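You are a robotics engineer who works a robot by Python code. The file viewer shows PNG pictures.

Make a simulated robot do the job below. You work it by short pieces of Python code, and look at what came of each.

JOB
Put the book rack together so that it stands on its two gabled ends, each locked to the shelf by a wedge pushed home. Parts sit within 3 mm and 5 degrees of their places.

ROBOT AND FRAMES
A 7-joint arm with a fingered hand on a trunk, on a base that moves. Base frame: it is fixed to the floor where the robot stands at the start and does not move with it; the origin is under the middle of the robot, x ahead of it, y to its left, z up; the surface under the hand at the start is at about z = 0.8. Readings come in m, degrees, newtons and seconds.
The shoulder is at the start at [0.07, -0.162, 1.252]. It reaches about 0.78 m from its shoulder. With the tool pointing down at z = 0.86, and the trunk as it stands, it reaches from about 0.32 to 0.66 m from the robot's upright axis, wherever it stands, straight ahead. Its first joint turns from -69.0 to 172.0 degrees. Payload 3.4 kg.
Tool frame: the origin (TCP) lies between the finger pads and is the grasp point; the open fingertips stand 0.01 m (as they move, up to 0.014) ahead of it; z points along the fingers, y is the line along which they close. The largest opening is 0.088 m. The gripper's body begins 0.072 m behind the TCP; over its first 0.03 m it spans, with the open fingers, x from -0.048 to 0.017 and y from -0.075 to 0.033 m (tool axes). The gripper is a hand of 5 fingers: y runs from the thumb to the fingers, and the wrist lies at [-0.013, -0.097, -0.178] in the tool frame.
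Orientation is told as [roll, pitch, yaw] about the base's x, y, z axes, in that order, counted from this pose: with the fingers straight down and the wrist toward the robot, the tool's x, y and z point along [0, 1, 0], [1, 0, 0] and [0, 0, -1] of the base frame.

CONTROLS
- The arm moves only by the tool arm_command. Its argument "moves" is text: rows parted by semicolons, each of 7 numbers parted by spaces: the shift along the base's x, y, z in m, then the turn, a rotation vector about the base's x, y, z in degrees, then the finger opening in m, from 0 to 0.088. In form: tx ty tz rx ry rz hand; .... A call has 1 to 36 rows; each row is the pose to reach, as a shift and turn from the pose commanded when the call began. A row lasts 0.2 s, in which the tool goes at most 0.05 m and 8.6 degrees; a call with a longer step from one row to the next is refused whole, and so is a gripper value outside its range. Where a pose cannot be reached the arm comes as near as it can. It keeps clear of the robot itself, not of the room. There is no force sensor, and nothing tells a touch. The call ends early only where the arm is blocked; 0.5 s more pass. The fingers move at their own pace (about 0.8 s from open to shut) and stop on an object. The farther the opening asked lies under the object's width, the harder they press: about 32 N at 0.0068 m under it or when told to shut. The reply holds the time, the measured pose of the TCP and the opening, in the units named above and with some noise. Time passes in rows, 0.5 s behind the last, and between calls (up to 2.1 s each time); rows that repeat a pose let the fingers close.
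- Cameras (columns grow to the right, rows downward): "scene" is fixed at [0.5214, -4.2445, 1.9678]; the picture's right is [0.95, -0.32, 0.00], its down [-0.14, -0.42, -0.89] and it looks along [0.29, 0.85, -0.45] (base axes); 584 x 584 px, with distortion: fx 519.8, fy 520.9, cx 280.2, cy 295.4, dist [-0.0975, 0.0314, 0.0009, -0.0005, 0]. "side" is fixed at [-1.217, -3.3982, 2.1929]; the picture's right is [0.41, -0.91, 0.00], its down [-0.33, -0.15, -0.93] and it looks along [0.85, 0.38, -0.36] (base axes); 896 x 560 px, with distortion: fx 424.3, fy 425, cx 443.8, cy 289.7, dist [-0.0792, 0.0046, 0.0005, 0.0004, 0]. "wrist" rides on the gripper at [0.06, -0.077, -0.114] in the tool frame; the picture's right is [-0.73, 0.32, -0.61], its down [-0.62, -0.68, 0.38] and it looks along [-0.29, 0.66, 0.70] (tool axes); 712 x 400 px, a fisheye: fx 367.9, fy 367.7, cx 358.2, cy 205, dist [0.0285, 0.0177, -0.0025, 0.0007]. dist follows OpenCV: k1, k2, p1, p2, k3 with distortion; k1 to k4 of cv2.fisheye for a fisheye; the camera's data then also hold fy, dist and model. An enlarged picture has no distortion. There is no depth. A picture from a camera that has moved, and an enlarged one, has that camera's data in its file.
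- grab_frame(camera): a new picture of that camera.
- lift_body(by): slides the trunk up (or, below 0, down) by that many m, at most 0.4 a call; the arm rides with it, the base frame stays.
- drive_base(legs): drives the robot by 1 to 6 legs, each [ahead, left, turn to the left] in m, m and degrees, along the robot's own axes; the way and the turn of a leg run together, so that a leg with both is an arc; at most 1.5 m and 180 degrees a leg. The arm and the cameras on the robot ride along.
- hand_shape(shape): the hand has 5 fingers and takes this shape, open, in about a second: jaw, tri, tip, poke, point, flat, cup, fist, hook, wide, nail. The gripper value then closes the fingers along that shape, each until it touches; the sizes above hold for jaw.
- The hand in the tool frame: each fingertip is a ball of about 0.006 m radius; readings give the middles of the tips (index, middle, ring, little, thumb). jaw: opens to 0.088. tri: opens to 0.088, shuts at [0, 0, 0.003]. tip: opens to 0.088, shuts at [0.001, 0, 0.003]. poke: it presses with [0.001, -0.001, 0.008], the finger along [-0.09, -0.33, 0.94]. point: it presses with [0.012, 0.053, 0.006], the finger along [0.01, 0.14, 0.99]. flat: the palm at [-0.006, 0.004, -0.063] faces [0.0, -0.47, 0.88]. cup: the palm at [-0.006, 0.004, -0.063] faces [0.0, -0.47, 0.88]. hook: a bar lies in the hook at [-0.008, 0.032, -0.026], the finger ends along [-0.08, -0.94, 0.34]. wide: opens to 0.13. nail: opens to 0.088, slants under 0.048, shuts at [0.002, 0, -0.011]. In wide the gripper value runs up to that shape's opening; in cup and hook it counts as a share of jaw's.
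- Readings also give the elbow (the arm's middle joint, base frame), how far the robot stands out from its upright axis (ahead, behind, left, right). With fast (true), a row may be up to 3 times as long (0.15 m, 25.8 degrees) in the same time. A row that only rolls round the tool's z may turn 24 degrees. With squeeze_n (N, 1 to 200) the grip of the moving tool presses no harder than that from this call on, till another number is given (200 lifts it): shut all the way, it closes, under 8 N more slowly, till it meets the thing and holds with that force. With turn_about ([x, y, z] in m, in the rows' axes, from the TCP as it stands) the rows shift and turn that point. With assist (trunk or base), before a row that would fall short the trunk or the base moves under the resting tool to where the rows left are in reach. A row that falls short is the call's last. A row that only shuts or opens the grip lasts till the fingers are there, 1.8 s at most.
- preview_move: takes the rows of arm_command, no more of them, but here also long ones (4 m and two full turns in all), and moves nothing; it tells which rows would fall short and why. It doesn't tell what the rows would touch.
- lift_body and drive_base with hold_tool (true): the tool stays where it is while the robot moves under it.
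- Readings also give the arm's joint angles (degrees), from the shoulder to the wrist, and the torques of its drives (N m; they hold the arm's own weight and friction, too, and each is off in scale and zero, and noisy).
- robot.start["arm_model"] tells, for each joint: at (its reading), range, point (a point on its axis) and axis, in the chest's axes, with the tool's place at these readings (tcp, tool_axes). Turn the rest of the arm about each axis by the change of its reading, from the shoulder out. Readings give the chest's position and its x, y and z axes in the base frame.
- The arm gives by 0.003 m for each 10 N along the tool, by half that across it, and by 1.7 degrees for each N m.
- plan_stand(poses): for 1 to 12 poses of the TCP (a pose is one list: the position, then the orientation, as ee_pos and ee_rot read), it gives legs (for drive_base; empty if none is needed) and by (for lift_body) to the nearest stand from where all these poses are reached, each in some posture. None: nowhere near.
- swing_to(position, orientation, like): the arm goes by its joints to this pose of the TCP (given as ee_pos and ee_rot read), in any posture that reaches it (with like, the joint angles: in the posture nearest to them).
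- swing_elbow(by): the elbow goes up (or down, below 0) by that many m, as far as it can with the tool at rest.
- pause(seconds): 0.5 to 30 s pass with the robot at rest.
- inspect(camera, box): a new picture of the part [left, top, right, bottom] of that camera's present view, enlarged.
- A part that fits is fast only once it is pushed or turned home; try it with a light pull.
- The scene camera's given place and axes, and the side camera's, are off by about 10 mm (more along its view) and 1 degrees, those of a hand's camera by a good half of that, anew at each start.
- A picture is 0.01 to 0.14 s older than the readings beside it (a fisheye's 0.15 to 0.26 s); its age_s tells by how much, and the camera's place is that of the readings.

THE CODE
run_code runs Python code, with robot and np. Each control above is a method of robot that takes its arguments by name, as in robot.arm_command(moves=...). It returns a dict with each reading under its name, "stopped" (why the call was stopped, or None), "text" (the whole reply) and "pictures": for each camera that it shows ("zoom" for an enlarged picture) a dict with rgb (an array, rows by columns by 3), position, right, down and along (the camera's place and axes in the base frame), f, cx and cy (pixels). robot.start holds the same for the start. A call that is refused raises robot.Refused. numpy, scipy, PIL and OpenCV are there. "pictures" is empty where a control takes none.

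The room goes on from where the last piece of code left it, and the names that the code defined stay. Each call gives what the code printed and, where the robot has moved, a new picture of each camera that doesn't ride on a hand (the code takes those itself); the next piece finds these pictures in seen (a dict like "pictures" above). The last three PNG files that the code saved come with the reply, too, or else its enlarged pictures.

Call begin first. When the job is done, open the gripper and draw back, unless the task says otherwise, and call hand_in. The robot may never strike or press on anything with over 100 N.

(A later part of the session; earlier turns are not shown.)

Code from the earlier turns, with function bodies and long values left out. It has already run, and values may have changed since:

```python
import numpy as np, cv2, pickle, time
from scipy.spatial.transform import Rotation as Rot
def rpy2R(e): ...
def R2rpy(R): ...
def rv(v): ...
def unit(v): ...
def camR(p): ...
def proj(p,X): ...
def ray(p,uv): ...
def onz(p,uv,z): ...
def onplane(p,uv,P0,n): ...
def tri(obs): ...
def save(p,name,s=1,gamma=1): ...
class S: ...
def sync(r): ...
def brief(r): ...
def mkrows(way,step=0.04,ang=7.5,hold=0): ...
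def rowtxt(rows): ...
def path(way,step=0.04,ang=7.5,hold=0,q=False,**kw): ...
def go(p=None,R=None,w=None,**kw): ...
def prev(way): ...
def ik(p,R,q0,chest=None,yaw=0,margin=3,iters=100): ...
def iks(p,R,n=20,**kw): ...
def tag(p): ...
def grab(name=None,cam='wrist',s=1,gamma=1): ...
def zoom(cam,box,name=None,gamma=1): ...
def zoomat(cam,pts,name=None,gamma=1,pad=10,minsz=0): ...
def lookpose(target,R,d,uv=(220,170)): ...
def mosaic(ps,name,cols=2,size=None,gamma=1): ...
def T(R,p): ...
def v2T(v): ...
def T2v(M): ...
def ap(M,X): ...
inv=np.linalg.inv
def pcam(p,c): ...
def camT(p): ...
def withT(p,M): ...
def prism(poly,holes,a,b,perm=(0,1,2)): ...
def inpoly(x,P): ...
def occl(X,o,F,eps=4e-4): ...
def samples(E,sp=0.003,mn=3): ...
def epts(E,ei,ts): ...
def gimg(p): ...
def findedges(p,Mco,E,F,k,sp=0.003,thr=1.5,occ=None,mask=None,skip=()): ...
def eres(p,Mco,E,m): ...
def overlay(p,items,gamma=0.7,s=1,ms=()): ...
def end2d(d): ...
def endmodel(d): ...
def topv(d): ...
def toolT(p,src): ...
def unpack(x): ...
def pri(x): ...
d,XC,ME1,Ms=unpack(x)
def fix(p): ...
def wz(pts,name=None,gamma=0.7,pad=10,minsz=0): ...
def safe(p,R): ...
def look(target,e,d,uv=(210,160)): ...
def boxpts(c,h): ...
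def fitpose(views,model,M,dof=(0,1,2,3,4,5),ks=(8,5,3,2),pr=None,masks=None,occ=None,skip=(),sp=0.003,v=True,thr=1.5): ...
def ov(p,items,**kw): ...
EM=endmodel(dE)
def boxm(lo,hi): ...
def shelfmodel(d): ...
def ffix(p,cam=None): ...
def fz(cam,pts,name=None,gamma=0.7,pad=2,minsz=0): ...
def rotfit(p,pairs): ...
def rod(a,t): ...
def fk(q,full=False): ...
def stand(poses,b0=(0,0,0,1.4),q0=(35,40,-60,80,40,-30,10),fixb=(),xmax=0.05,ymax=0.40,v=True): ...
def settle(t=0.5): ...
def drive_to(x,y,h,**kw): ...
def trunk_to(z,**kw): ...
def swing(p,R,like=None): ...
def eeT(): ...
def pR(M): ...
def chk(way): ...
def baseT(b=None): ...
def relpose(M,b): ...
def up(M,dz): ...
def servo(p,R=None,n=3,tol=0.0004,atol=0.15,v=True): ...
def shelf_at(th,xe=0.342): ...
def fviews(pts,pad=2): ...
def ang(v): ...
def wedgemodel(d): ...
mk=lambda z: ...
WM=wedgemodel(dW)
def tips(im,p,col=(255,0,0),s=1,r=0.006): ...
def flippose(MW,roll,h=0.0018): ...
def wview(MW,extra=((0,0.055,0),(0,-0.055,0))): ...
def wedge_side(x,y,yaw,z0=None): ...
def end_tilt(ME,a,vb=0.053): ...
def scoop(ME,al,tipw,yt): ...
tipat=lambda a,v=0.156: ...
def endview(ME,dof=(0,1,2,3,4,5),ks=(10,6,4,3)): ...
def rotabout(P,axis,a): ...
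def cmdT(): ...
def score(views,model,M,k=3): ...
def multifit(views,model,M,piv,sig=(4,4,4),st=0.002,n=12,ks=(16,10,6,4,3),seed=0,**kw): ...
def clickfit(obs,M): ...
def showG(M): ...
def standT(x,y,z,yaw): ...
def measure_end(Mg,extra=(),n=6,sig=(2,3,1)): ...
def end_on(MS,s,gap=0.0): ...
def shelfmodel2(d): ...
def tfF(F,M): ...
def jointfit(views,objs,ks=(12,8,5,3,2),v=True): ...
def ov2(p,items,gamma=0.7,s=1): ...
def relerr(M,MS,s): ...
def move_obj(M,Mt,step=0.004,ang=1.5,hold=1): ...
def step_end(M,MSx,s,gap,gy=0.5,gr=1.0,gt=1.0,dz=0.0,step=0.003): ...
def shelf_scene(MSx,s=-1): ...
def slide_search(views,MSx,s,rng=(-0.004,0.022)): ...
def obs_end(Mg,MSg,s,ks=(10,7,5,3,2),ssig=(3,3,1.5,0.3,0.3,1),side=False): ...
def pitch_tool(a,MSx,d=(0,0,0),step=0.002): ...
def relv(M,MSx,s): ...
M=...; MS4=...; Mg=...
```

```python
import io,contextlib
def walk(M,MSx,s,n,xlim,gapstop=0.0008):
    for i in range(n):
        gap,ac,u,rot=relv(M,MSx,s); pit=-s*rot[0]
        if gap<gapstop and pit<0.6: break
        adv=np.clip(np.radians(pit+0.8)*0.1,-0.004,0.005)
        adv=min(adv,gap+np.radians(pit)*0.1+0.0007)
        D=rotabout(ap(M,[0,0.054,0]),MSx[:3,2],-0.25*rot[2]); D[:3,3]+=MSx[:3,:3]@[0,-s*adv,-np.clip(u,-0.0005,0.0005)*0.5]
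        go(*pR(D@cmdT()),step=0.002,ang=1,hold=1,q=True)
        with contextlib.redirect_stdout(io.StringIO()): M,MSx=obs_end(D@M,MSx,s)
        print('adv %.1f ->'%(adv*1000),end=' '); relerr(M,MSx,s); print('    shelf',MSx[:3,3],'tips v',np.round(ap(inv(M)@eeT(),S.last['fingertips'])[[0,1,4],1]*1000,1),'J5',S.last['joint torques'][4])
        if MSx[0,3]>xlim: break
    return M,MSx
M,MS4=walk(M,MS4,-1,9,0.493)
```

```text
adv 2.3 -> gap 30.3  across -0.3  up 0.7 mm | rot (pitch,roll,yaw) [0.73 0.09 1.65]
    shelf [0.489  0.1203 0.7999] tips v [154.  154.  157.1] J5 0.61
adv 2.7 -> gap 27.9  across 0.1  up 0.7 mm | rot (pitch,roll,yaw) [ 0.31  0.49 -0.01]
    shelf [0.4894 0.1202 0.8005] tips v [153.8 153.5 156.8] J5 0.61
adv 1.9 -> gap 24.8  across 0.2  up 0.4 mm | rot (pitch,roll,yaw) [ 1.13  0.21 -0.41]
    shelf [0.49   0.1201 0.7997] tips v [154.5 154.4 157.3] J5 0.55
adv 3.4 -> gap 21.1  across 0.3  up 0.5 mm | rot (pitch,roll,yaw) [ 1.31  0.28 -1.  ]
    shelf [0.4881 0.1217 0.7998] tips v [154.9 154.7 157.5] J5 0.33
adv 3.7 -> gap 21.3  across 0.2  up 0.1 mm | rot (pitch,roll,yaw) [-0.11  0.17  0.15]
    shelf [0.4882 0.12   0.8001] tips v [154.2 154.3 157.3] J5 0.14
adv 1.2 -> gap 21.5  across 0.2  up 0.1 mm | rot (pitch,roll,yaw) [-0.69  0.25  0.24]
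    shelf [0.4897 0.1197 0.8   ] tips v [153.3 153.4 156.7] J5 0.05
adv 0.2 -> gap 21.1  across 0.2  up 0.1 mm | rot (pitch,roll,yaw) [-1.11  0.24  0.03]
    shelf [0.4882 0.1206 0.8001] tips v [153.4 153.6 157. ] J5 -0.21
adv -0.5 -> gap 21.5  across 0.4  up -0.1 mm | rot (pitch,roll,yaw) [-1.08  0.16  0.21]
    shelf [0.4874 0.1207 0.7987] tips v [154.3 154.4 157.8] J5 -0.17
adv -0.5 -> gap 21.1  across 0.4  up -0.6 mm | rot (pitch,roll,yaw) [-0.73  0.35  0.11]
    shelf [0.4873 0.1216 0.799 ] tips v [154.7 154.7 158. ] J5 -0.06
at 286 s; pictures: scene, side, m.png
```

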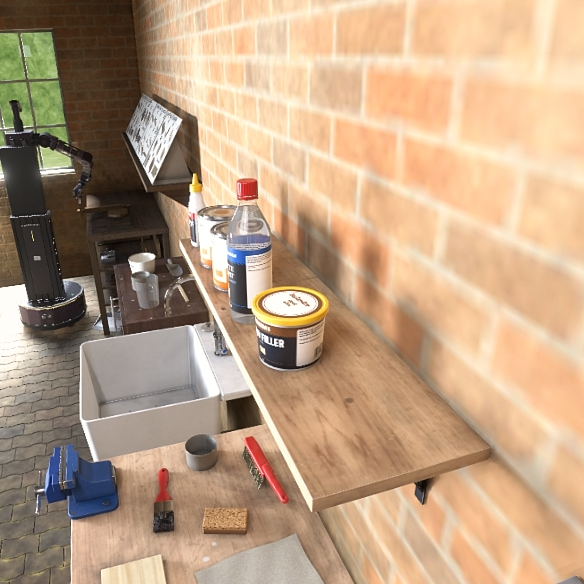

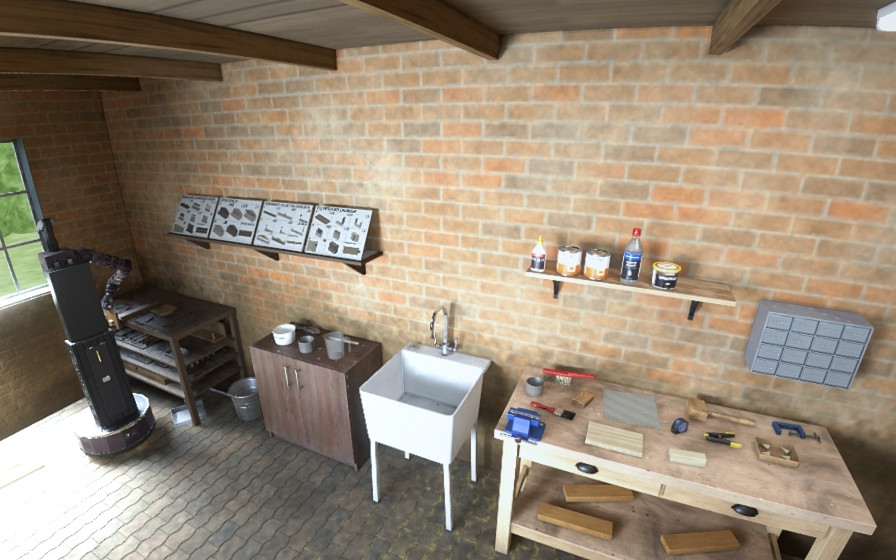

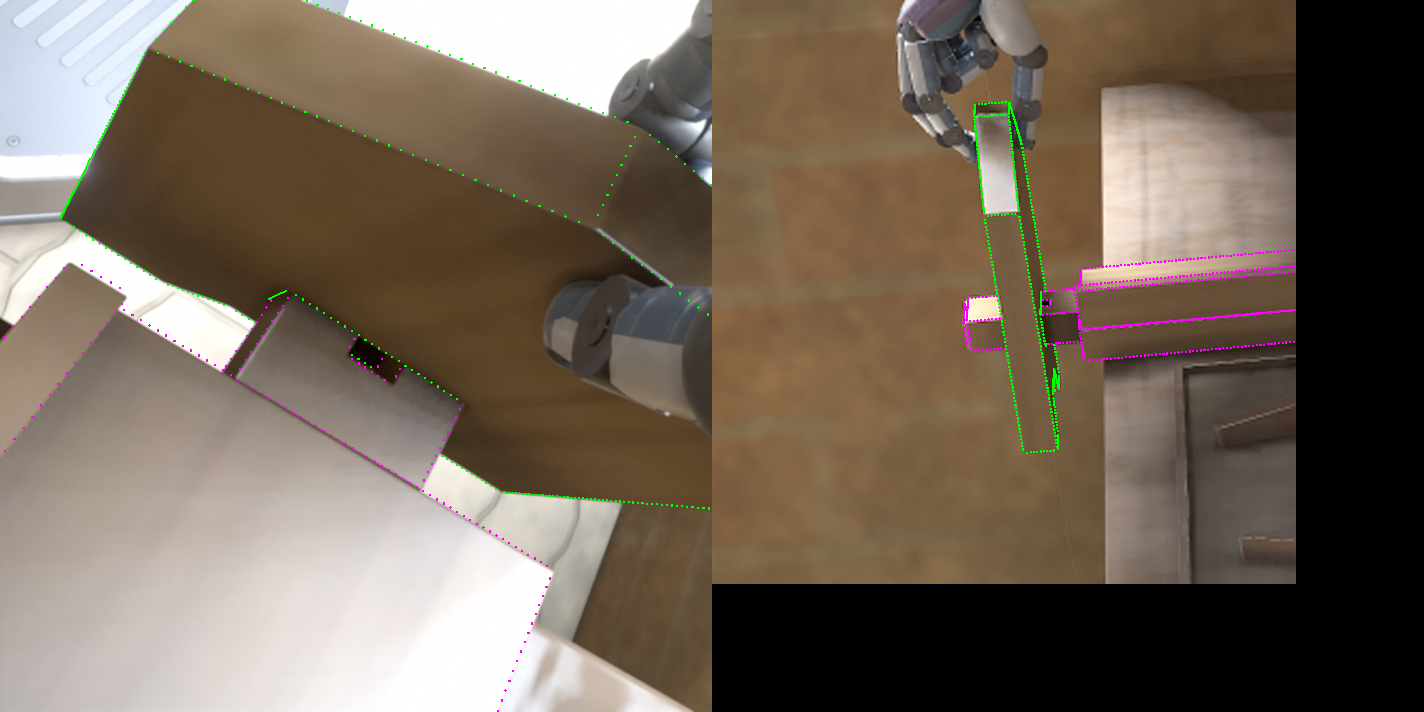

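```python
def walk(M,MSx,s,n,xlim,gapstop=0.0008,j5=0.55):
    for i in range(n):
        gap,ac,u,rot=relv(M,MSx,s); pit=-s*rot[0]
        if gap<gapstop and pit<0.6: break
        adv=np.clip(np.radians(pit+0.8)*0.1,-0.004,0.005)
        adv=min(adv,gap+np.radians(pit)*0.1+0.0007)
        dz=np.clip((j5-S.last['joint torques'][4])*0.001,-0.0003,0.0005) if gap>0.002 else 0
        if abs(dz)<0.00015: dz=0
        D=rotabout(ap(M,[0,0.054,0]),MSx[:3,2],-0.2*rot[2]); D[:3,3]+=MSx[:3,:3]@[0,-s*adv,dz]
        go(*pR(D@cmdT()),step=0.002,ang=1,hold=1,q=True)
        with contextlib.redirect_stdout(io.StringIO()): M,MSx=obs_end(D@M,MSx,s)
        print('adv %.1f dz %.1f ->'%(adv*1000,dz*1000),end=' '); relerr(M,MSx,s); print('    shelf',MSx[:3,3],'tips v',np.round(ap(inv(M)@eeT(),S.last['fingertips'])[[0,1,4],1]*1000,1),'J5',S.last['joint torques'][4])
        if MSx[0,3]>xlim: break
    return M,MSx
M,MS4=walk(M,MS4,-1,9,0.493)
```

```text
adv 0.1 dz 0.5 -> gap 21.3  across 0.3  up 0.2 mm | rot (pitch,roll,yaw) [-0.65  0.09  0.21]
    shelf [0.4881 0.121  0.799 ] tips v [154.  154.1 157.3] J5 -0.01
adv 0.3 dz 0.5 -> gap 20.4  across 0.3  up 0.8 mm | rot (pitch,roll,yaw) [-0.91  0.56  0.16]
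    shelf [0.4888 0.1206 0.7995] tips v [153.6 153.6 157. ] J5 0.27
adv -0.2 dz 0.3 -> gap 16.7  across 0.3  up -0.2 mm | rot (pitch,roll,yaw) [1.15 0.39 0.46]
    shelf [0.4879 0.1204 0.7996] tips v [155.3 155.  157.9] J5 0.38
adv 3.4 dz 0.2 -> gap 13.2  across 0.1  up 0.5 mm | rot (pitch,roll,yaw) [1.5  0.09 1.  ]
    shelf [0.4906 0.1205 0.8   ] tips v [155.4 155.1 157.8] J5 0.44
adv 4.0 dz 0.0 -> gap 10.4  across -0.1  up 0.4 mm | rot (pitch,roll,yaw) [1.   0.45 0.15]
    shelf [0.4887 0.1198 0.8002] tips v [155.5 155.2 158.1] J5 0.45
adv 3.1 dz 0.0 -> gap 8.6  across 0.2  up 0.8 mm | rot (pitch,roll,yaw) [0.79 0.35 0.14]
    shelf [0.49   0.1204 0.8005] tips v [154.5 154.2 157.4] J5 0.45
adv 2.8 dz 0.0 -> gap 6.6  across -0.2  up 1.2 mm | rot (pitch,roll,yaw) [ 0.45  0.76 -0.09]
    shelf [0.4898 0.1222 0.7997] tips v [154.1 153.7 157.2] J5 0.52
adv 2.2 dz 0.0 -> gap 4.3  across 0.2  up 1.0 mm | rot (pitch,roll,yaw) [-0.14  0.11 -1.34]
    shelf [0.4891 0.1225 0.8002] tips v [154.1 153.5 157.5] J5 0.56
adv 1.2 dz 0.0 -> gap 2.7  across -0.3  up 0.7 mm | rot (pitch,roll,yaw) [ 0.07  0.56 -1.37]
    shelf [0.4885 0.1226 0.8003] tips v [154.2 153.6 157.6] J5 0.59
at 292 s; pictures: scene, side, m.png
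```

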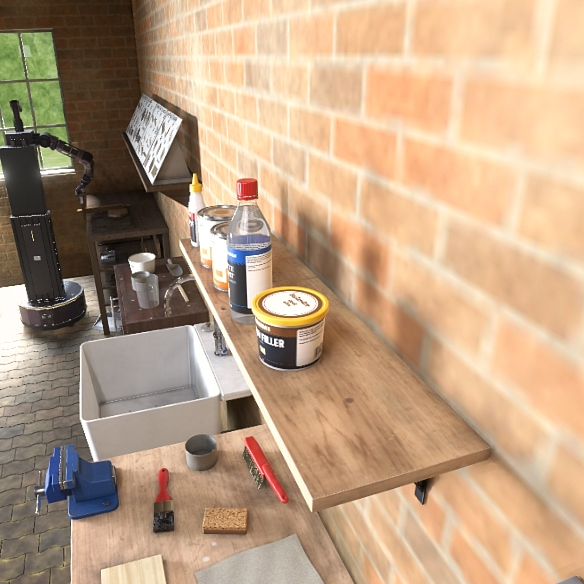

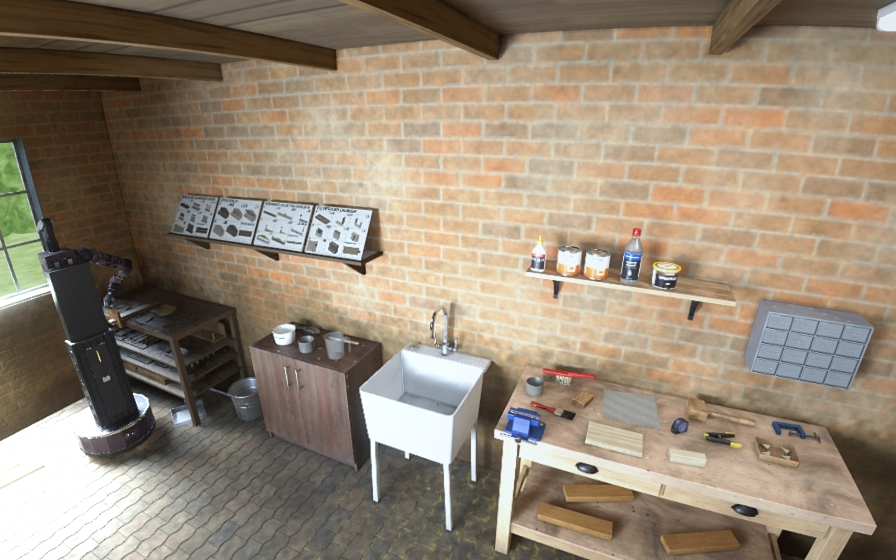

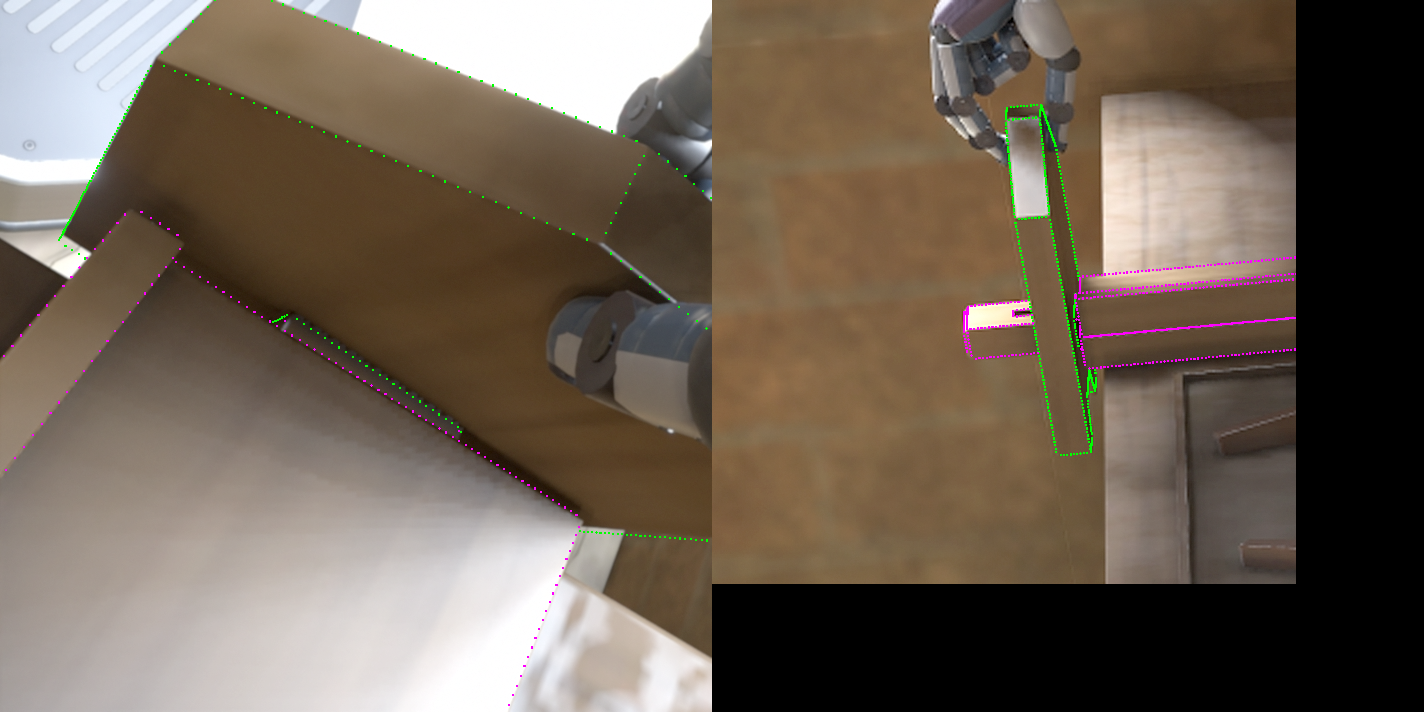

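```python
M,MS4=walk(M,MS4,-1,4,0.493,gapstop=0.0004)
```

```text
adv 1.5 dz 0.0 -> gap 2.9  across 0.3  up 0.7 mm | rot (pitch,roll,yaw) [-0.19  0.11 -0.8 ]
    shelf [0.4897 0.1205 0.7988] tips v [154.8 154.3 158.2] J5 0.56
adv 1.1 dz 0.0 -> gap 1.4  across 0.5  up 1.0 mm | rot (pitch,roll,yaw) [ 0.09 -0.17 -0.76]
    shelf [0.4906 0.1213 0.8009] tips v [153.7 154.  158.1] J5 0.34
adv 1.5 dz 0.0 -> gap -0.5  across -0.1  up 0.6 mm | rot (pitch,roll,yaw) [-0.32  0.11  0.19]
    shelf [0.4881 0.1201 0.7991] tips v [154.1 154.4 158.7] J5 0.35
at 294 s; pictures: scene, side, m.png
```

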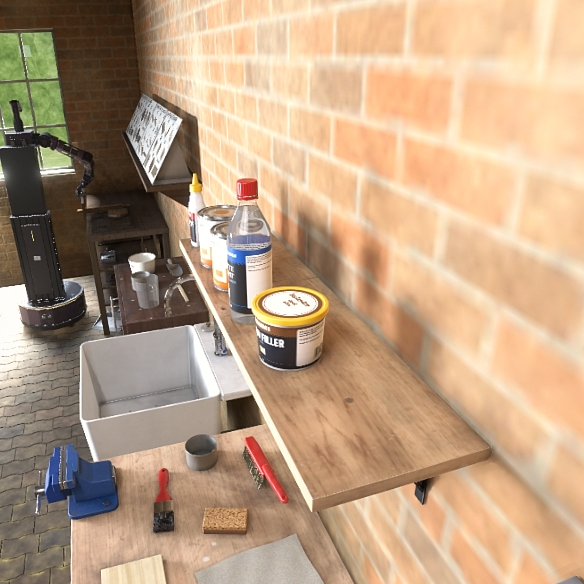

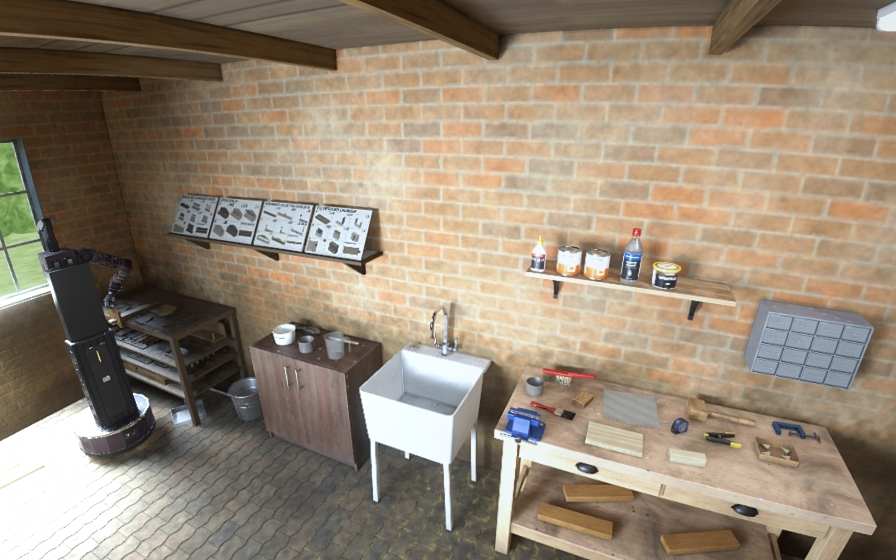

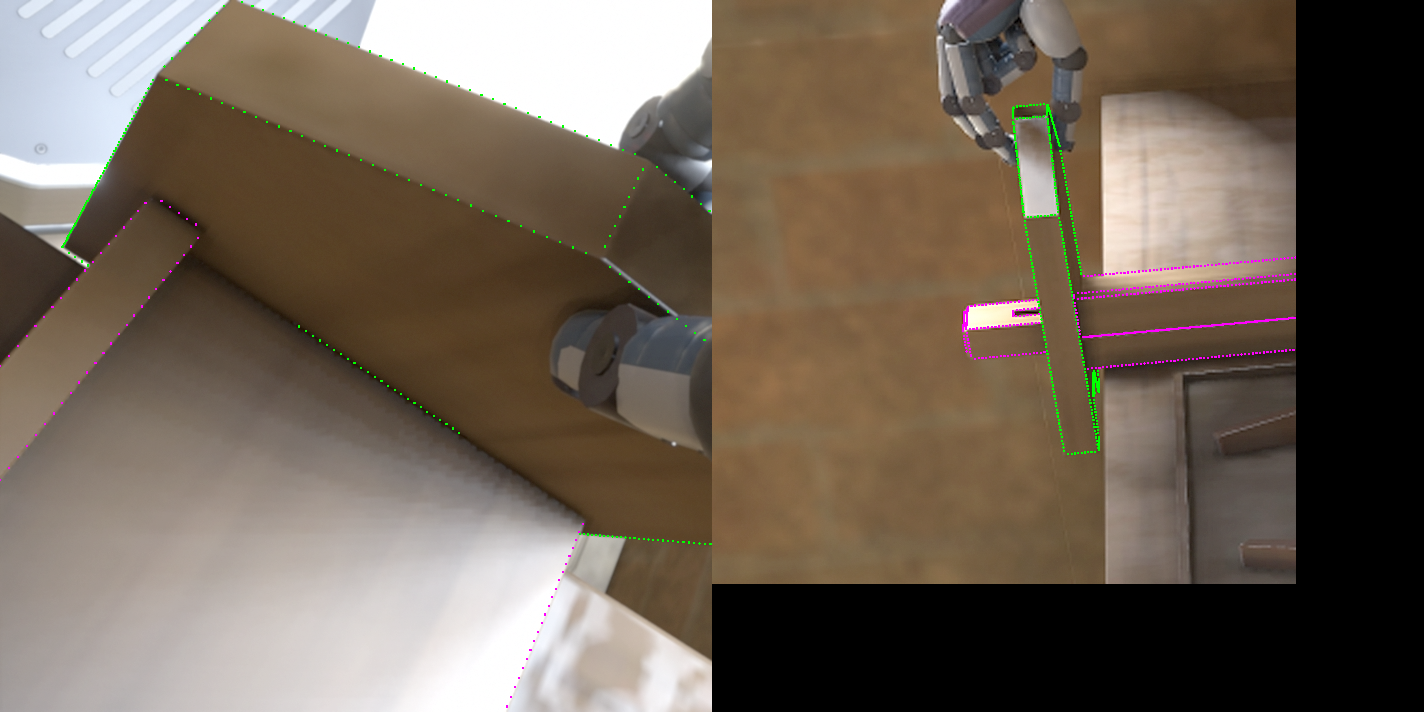

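```python
pitch_tool(-3,MS4,(0,0,-0.0007))
for w in (0.013,0.019,0.026,0.045):
    r=go(w=w,hold=1,q=True)
settle(0.6)
M,MS4=obs_end(M,MS4,-1)
go(w=0.06,q=True); go(S.p+[0,0,0.06],step=0.015,q=True)
MSa=MS4.copy(); MEa=M.copy()
```

```text
score 131
shelf slid 0.2 mm (score 33)
joint {(0, 0): (201, 0.45), (0, 1): (70, 0.76), (1, 0): (407, 0.29), (1, 1): (465, 0.57)} cam shift mm [0.2 2. ]
gap -0.4  across 0.1  up 0.3 mm | rot (pitch,roll,yaw) [-0.12 -0.    0.55]
shelf [0.4893 0.12   0.8014] [  0.19  -0.   -90.96]
at 302 s; pictures: scene, side, m.png
```

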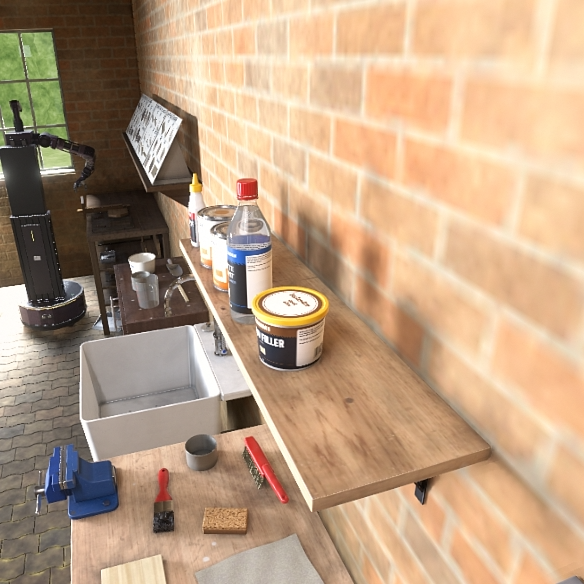

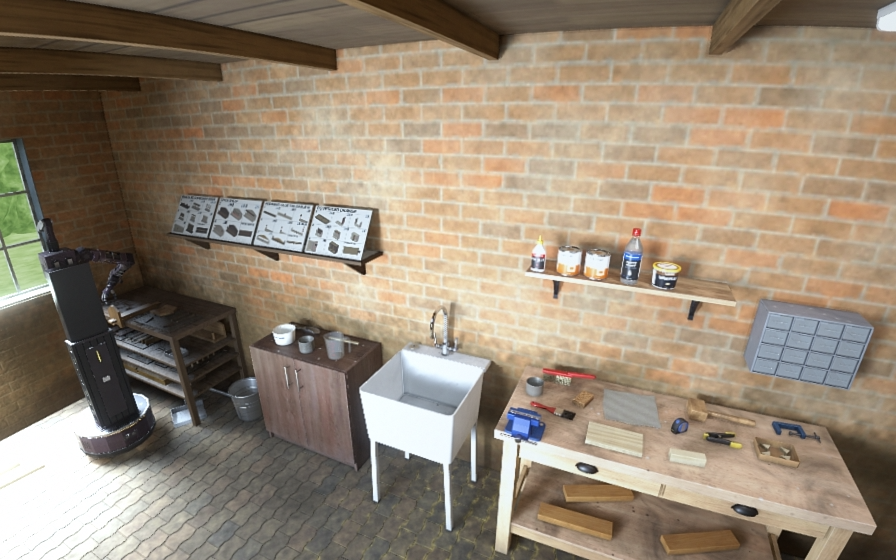

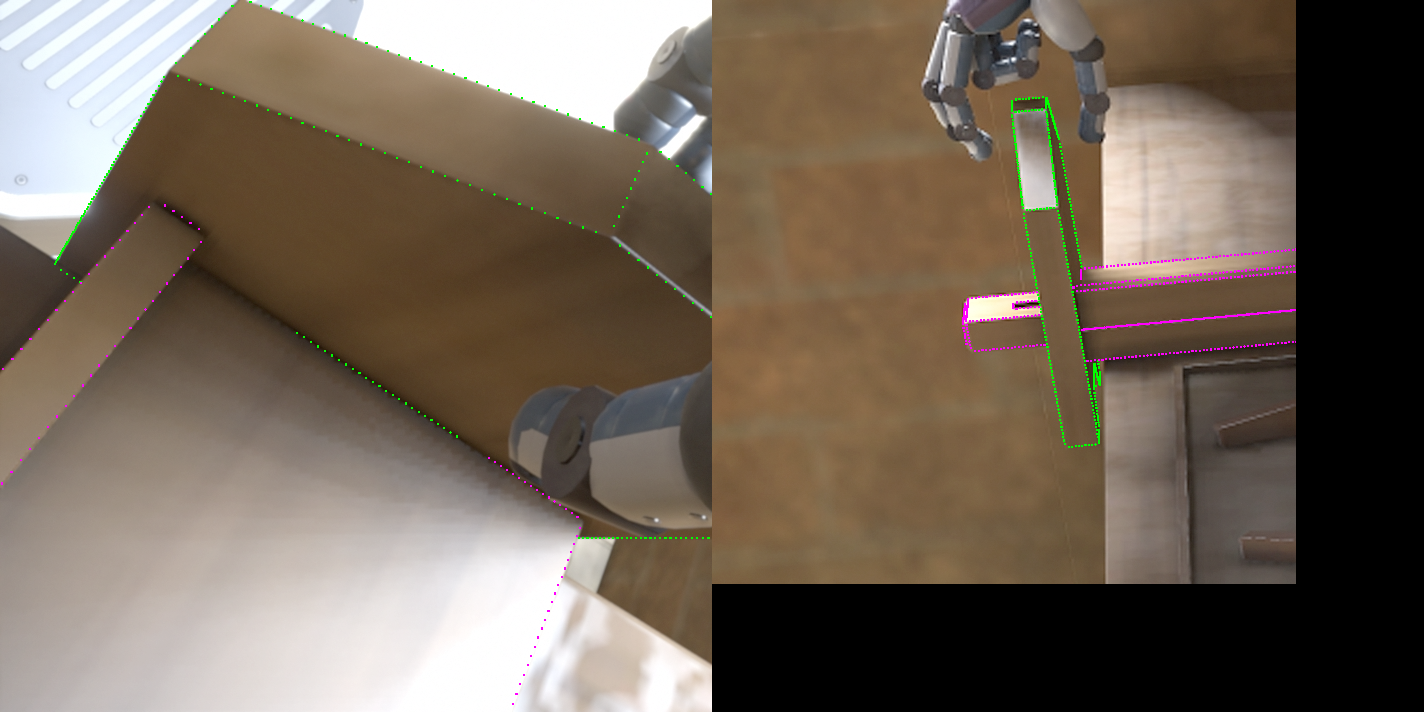

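```python
h18=r'''
def wedge_pick(MW,beta=30,xg=0.012):
    c=ap(MW,[xg,0,0]); R=rpy2R([beta,0,ang(MW[:3,0])-90]); return T(R,c-R@[0,-0.001,0.003])
def wedge_in(MSx,s,h,lean=3.73,off=0.0):
    """wedge over the hole of tenon s; h = head centre above the tenon top; wedge +y points away from the end"""
    A=np.c_[[0,0,-1.],[0,s,0],[s,0,0]]
    a=np.radians(lean); R=rv([-s*lean,0,0])@A
    top=np.array([0,s*(0.168+0.0089+off),0.0175]); return MSx@T(R,top-R[:,0]*h/np.cos(a))
'''
exec(h18); open('h18.py','w').write(h18)
MW1=wedge_side(0.4765,-0.138,195.4)
Pk=wedge_pick(MW1); GW=inv(Pk)@MW1
Wi=[wedge_in(MSa,-1,h) for h in (0.095,0.03)]; print(Wi[0],np.linalg.det(Wi[0][:3,:3]))
Pi=[w@inv(GW) for w in Wi]; print(Pi[0][:3,3],R2rpy(Pi[0][:3,:3]))
mid=T(rpy2R([-15,0,95]),[0.33,-0.10,0.94])
b,Q=stand([pR(P) for P in [Pk,up(Pk,0.08),mid]+Pi],b0=(-0.15,-0.3,60,1.33),q0=(15,55,-40,80,40,-20,0))
b,Q=stand([pR(P) for P in Pi],b0=(-0.25,-0.3,60,1.33),q0=(15,55,-40,80,0,-10,0))
```

```text
[[ 0.0672 -0.9976  0.0168  0.306 ]
 [ 0.001   0.0169  0.9999  0.1229]
 [-0.9977 -0.0672  0.0021  0.9135]
 [ 0.      0.      0.      1.    ]] 1.0000000000000016
[0.3042 0.1239 0.903 ] [-60.1234  -0.1196  89.0375]
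base [ 0.026 -0.444 65.742  0.887] cost 37.03 margin [  6.  19.   1.  29.   8.   1. 133.]
[[ 139.   64. -146.   84.  156.  -67.  -33.]
 [ 134.   65. -123.   78.  146.  -80.  -19.]
 [ 164.   40. -135.  115.  111.  -56.   26.]
 [ 130.   -4. -130.   75.   72.  -72.   34.]
 [ 118.    0. -123.   78.   58.  -79.   39.]]
base [-0.49  -0.027 60.936  1.113] cost 0.03 margin [ 88.  67. 113.  63. 120.  67. 144.]
[[ 23.  80. -34.  74.  44. -14. -27.]
 [ 22.  72. -34.  65.  39.  -8. -28.]]
at 302 s; pictures: none, as the robot has not moved
```

```python
for q0 in ((10,55,-40,80,90,-50,-60),(30,60,-70,70,-30,50,60)):
    b,Q=stand([pR(P) for P in [Pk,up(Pk,0.10)]],b0=(0.0,-0.4,85,1.38),q0=q0)
b,Q=stand([pR(P) for P in Pi],b0=(-0.25,-0.3,85,1.3),q0=(15,55,-40,80,0,-10,0),fixb=(2,))
b,Q=stand([pR(P) for P in Pi],b0=(-0.3,-0.1,60,1.25),q0=(15,55,-40,80,0,-10,0),fixb=(3,))
```

```text
base [ 0.05  -0.388 67.015  1.238] cost 1.17 margin [ 85.  74. 105.  53.  42.  24. 122.]
[[ 19.  61. -42.  74. 119. -56. -50.]
 [ 22.  73. -41.  91. 122. -57. -38.]]
base [ 0.05  -0.33  80.832  1.244] cost 0.3 margin [ 72.  44.  80.  46. 160.  39.  84.]
[[  6.  85. -67.  82.  -1.  42.  85.]
 [  7. 103. -67.  98.   4.  42.  88.]]
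base [-0.475 -0.233 85.     1.095] cost 0.03 margin [ 84.  61. 114.  51. 132.  62. 170.]
[[ 18.  86. -33.  63.  32. -19.  -2.]
 [ 18.  76. -31.  53.  22. -14.  -1.]]
base [-0.34   0.118 27.417  1.25 ] cost 0.05 margin [ 84.  67. 109.  52. 148.  63. 138.]
[[ 18.  51. -37.  92.  16. -18. -31.]
 [ 18.  44. -38.  78.  12.  -7. -34.]]
at 302 s; pictures: none, as the robot has not moved
```

```python
go(S.p+[0,-0.02,0.09],q=True); 
r=robot.hand_shape(shape='tip'); S.w=0.088; S.last=r
way=[((0.40,0.05,1.08),rpy2R([10,0,135]),None)]
if chk(way): path(way,q=True)
drive_to(0.04,-0.39,67); trunk_to(1.30); brief(S.last)
way=[pR(up(Pk,0.09))+(0.036,)]
if chk(way+[pR(Pk)]):
    path(way,hold=2,q=True); go(*pR(up(Pk,0.03)),step=0.02,hold=2); print(S.last['fingertips'])
    z=wview(MW1,((0,0.03,0),(0,-0.03,0))); M=fitpose([z],WM,MW1,dof=(0,1,5),ks=(16,12,8,5,3),sp=0.001); M=fitpose([z],WM,M,dof=(0,1,2,5),ks=(5,3),sp=0.001)
    tips(ov(z,[(M,WM)]),z).save('m.png')
```

```text
every row is in reach
t 310.0 pos [0.5018, -0.3163, 1.0814] rot [10.1, 0.3, 118.6] w 0.0881 stop None 
  q [15.0, 104.8, -71.0, 102.8, 164.4, -37.3, -107.2] tq [2.41, 11.92, 3.06, -0.85, 0.24, -0.33, -0.03] elb [0.4951, -0.4999, 1.4728] base [0.0401, -0.383, 67.6] chest [0.0426, -0.3846, 1.4178]
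t 312.6 pos [0.5019, -0.3162, 0.9643] rot [10.1, 0.3, 118.6] w 0.0881 stop None 
  q [14.9, 104.9, -70.8, 102.8, 164.4, -37.5, -107.0] tq [2.33, 11.7, 3.18, -0.56, 0.31, -0.34, -0.06] elb [0.4969, -0.5003, 1.352] base [0.0401, -0.3829, 67.6] chest [0.0432, -0.3836, 1.3006]
every row is in reach
t 316.3 pos [0.4636, -0.1412, 0.8481] rot [30.2, -0.1, 105.2] w 0.0357 stop None 
  q [25.2, 61.1, -56.9, 67.7, 131.0, -52.2, -60.7] tq [6.48, 9.84, 4.03, 0.99, 0.39, -0.11, 0.02] elb [0.4863, -0.3998, 1.1514] base [0.0401, -0.3829, 67.6] chest [0.0423, -0.3832, 1.2977]
  err mm [-2.5359 -1.3825  0.7826] deg [ 0.0437  0.2193 -0.1998]
[[-0.0001, 0.0247, 0.0042], [-0.0069, -0.0029, -0.0399], [-0.0216, -0.0059, -0.0463], [-0.0302, -0.0072, -0.0519], [0.0006, -0.025, 0.0014]]
fit n 266 med 0.46 d mm/deg [ 0.92 -0.11 -0.53]
fit n 265 med 0.49 d mm/deg [ 0.05 -0.27  0.5  -0.04]
at 316 s; pictures: scene, side, m.png
```

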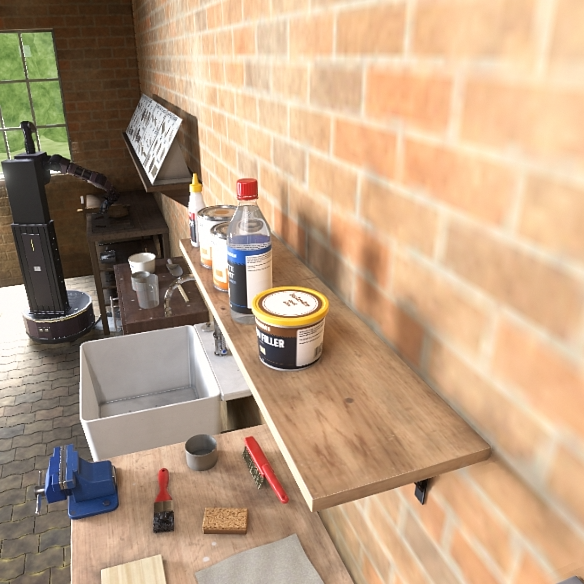

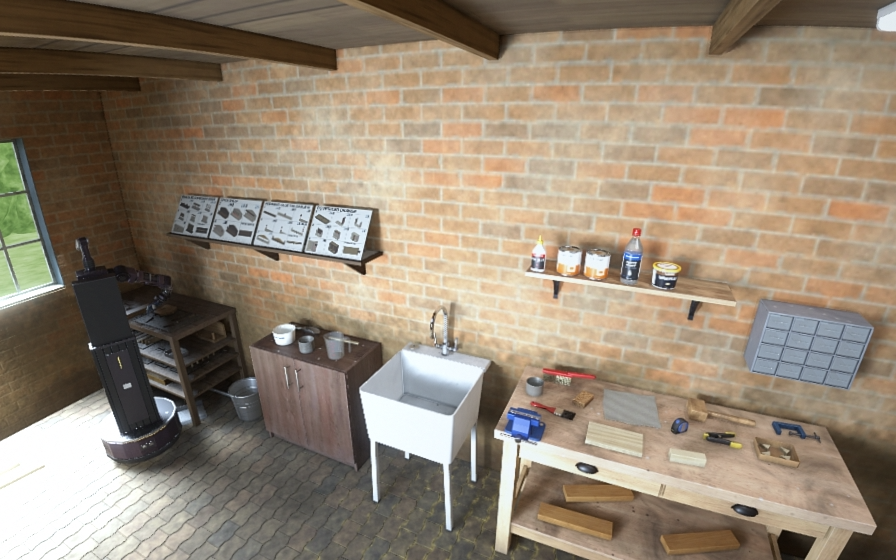

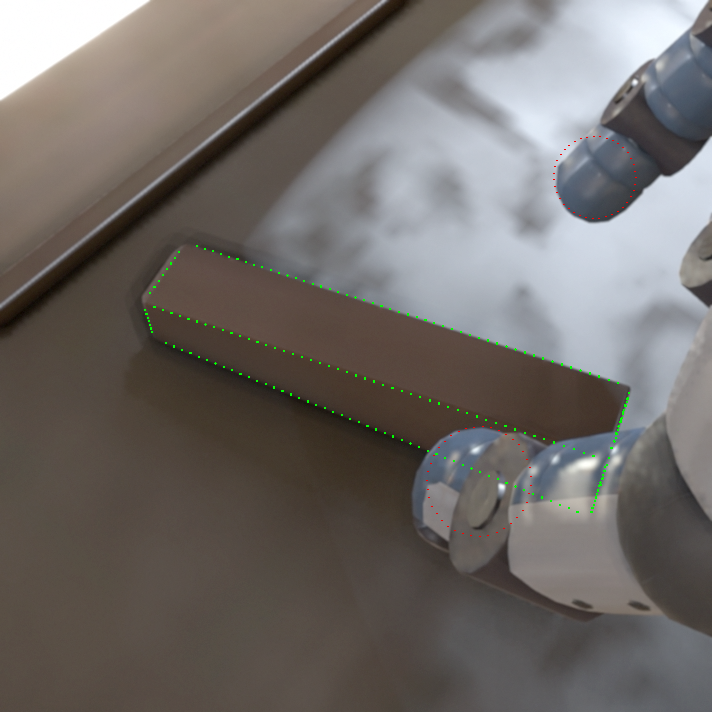

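```python
MW1=M.copy()
s=fz('scene',boxpts((0.49,-0.14,0.86),(0.07,0.03,0.06))); s2=fz('side',boxpts((0.49,-0.14,0.86),(0.06,0.04,0.05)))
mosaic([tips(ov(s,[(M,WM),(ME1,EM),(up(ME1,0.03),EM)]),s),ov(s2,[(M,WM)])],'m')
```

```text
at 316 s; pictures: m.png
```

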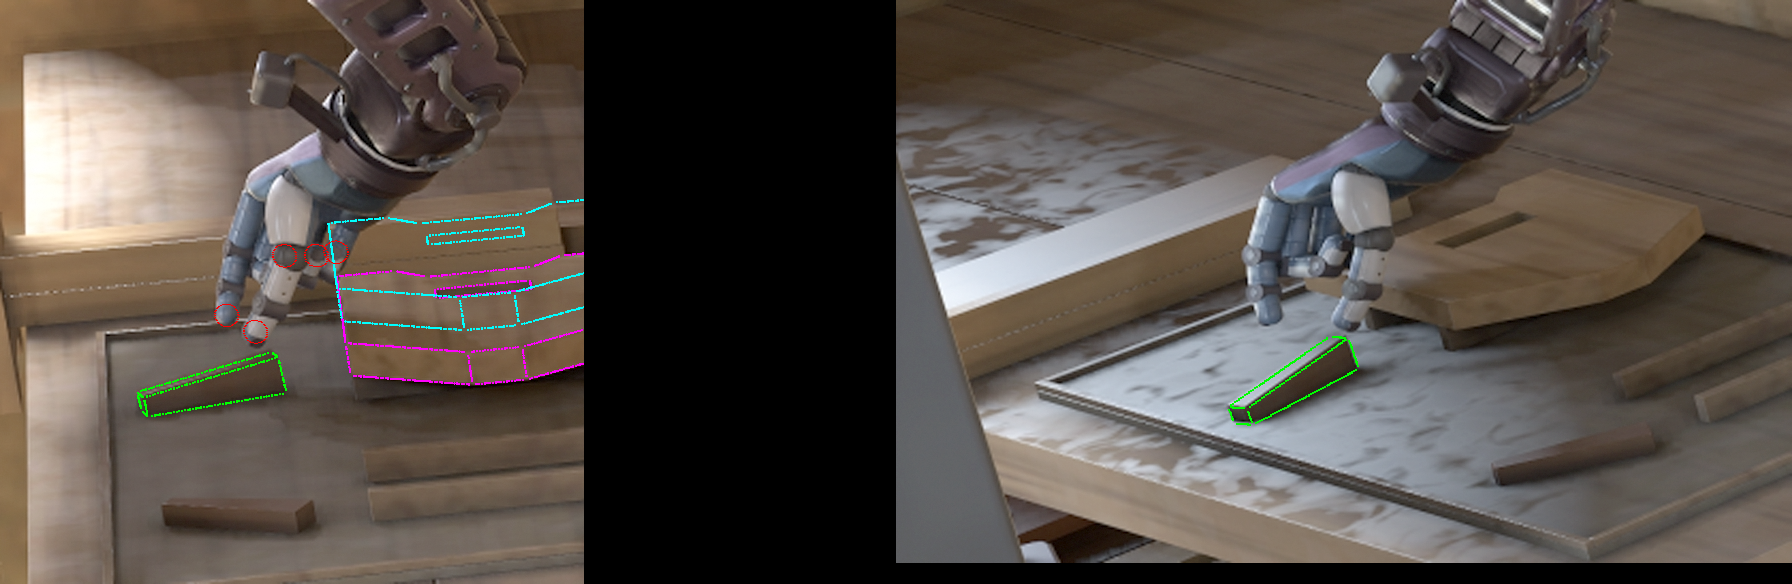

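```python
def goto_rel(P,step=0.005,ang=3,hold=1): return go(*pR(P@inv(eeT())@cmdT()),step=step,ang=ang,hold=hold,q=True)
def tipsW(M): print('tips in wedge frame',np.round(ap(inv(M)@eeT(),np.array(S.last['fingertips'])[[0,4]])*1000,1).tolist())
Pk=wedge_pick(MW1,20,0.015)
goto_rel(up(Pk,0.012))
z=wview(MW1,((0,0.03,0),(0,-0.03,0))); M=fitpose([z],WM,MW1,dof=(0,1,2),ks=(8,5,3),sp=0.001); tipsW(M)
goto_rel(up(wedge_pick(M,20,0.015),0.0005),step=0.004)
z=wview(MW1,((0,0.03,0),(0,-0.03,0))); M=fitpose([z],WM,M,dof=(0,1,2),ks=(8,5,3),sp=0.001); tipsW(M)
go(w=0.02,hold=2,q=True,squeeze_n=6); r=go(w=0.0,hold=5,q=True); print(r['width'])
z1=wview(MW1,((0,0.03,0),(0,-0.03,0))); M1=fitpose([z1],WM,M,ks=(12,8,5,3),sp=0.001); tipsW(M1); GW=inv(eeT())@M1
mosaic([tips(ov(z1,[(M1,WM)]),z1),fz('side',boxpts((0.48,-0.14,0.84),(0.06,0.04,0.04)))],'m')
```

```text
fit n 242 med 0.76 d mm/deg [ 0.01 -0.88 -0.78]
tips in wedge frame [[12.4, 9.5, 26.6], [11.8, 12.4, -23.1]]
fit n 35 med 0.38 d mm/deg [ 0.03  0.04 -2.26]
tips in wedge frame [[16.5, 3.3, 27.0], [16.0, 6.2, -22.7]]
0.0092
fit n 92 med 0.85 d mm/deg [ 0.   -3.28  5.25 -2.45 -1.27 -3.37]
tips in wedge frame [[17.6, 0.2, 14.7], [14.8, 0.9, -4.8]]
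at 322 s; pictures: scene, side, m.png
```

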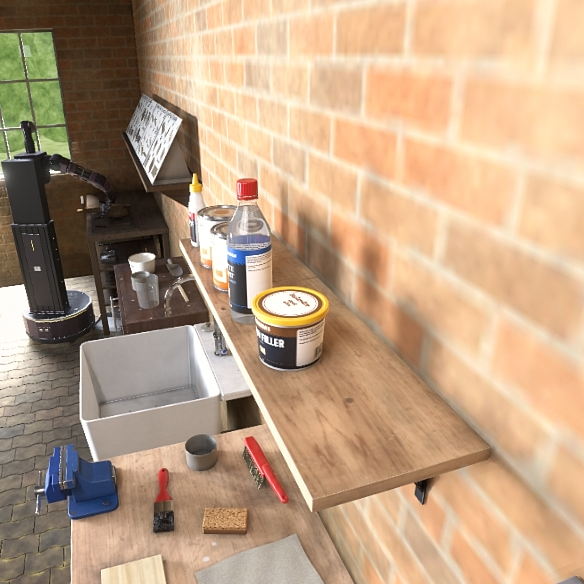

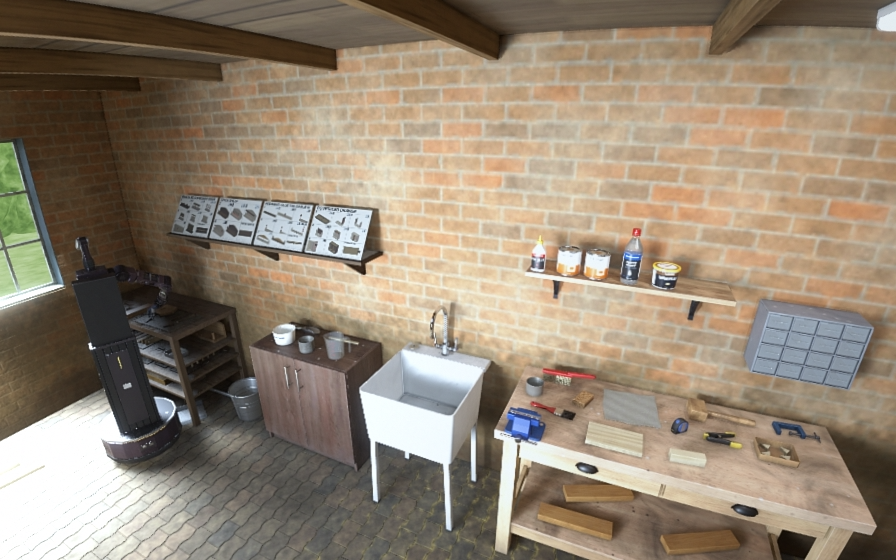

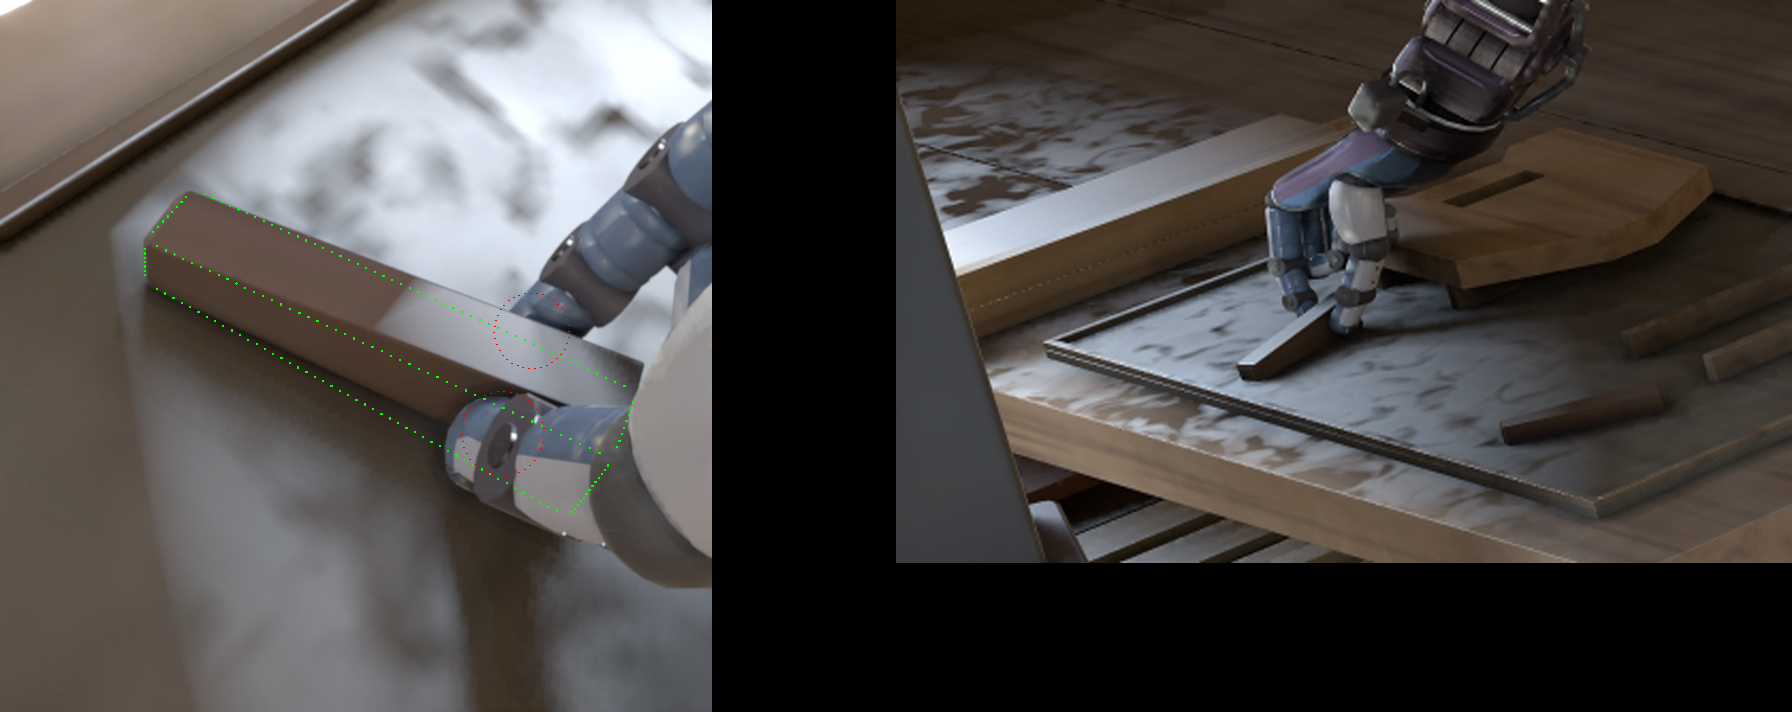

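```python
GW0=inv(eeT())@T(np.eye(3),[0,0,0])@wedge_side(M[0,3],M[1,3],ang(M[:3,0]))
go(S.p+[0,0,0.024],step=0.008,q=True); go(S.p+[-0.01,0,0.06],step=0.02,hold=2)
h19=r'''
def measure_wedge(Mg,n=10,sig=(3,4,4),st=0.0015,extra=()):
    z=wz(ap(Mg,boxpts((0.038,0,0),(0.045,0.016,0.012))),pad=4)
    vs=[z]+[fz(c,ap(Mg,boxpts((0.038,0,0),(0.05,0.03,0.03)))) for c in extra]
    M=multifit(vs,WM,Mg,(0.015,0,0),sig=sig,st=st,n=n,ks=(24,16,10,6,4,3),sp=0.001,thr=0.8); tipsW(M); return M,vs
'''
exec(h19); open('h19.py','w').write(h19)
M,vs=measure_wedge(eeT()@GW0,extra=('side','scene')); GW=inv(eeT())@M; print(np.degrees(T2v(inv(GW0)@GW)[3:]),S.last['width'])
mosaic([ov(v,[(M,WM)]) for v in vs],'m',cols=3,size=600)
```

```text
t 324.7 pos [0.4542, -0.1406, 0.9024] rot [20.4, 0.1, 104.8] w 0.0092 stop None 
  q [26.3, 73.7, -60.0, 92.0, 120.4, -36.9, -45.8] tq [5.53, 8.89, 4.6, 0.66, 0.42, 0.0, -0.04] elb [0.5058, -0.4342, 1.2078] base [0.0401, -0.3829, 67.6] chest [0.042, -0.3836, 1.3018]
  err mm [-0.132   0.4458 -0.8334] deg [-0.0439  0.2983 -0.0281]
score 135
tips in wedge frame [[16.0, -2.9, 12.1], [14.5, -1.4, -7.4]]
[ 0.77    0.3671 -1.9621] 0.0092
at 325 s; pictures: scene, side, m.png
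```

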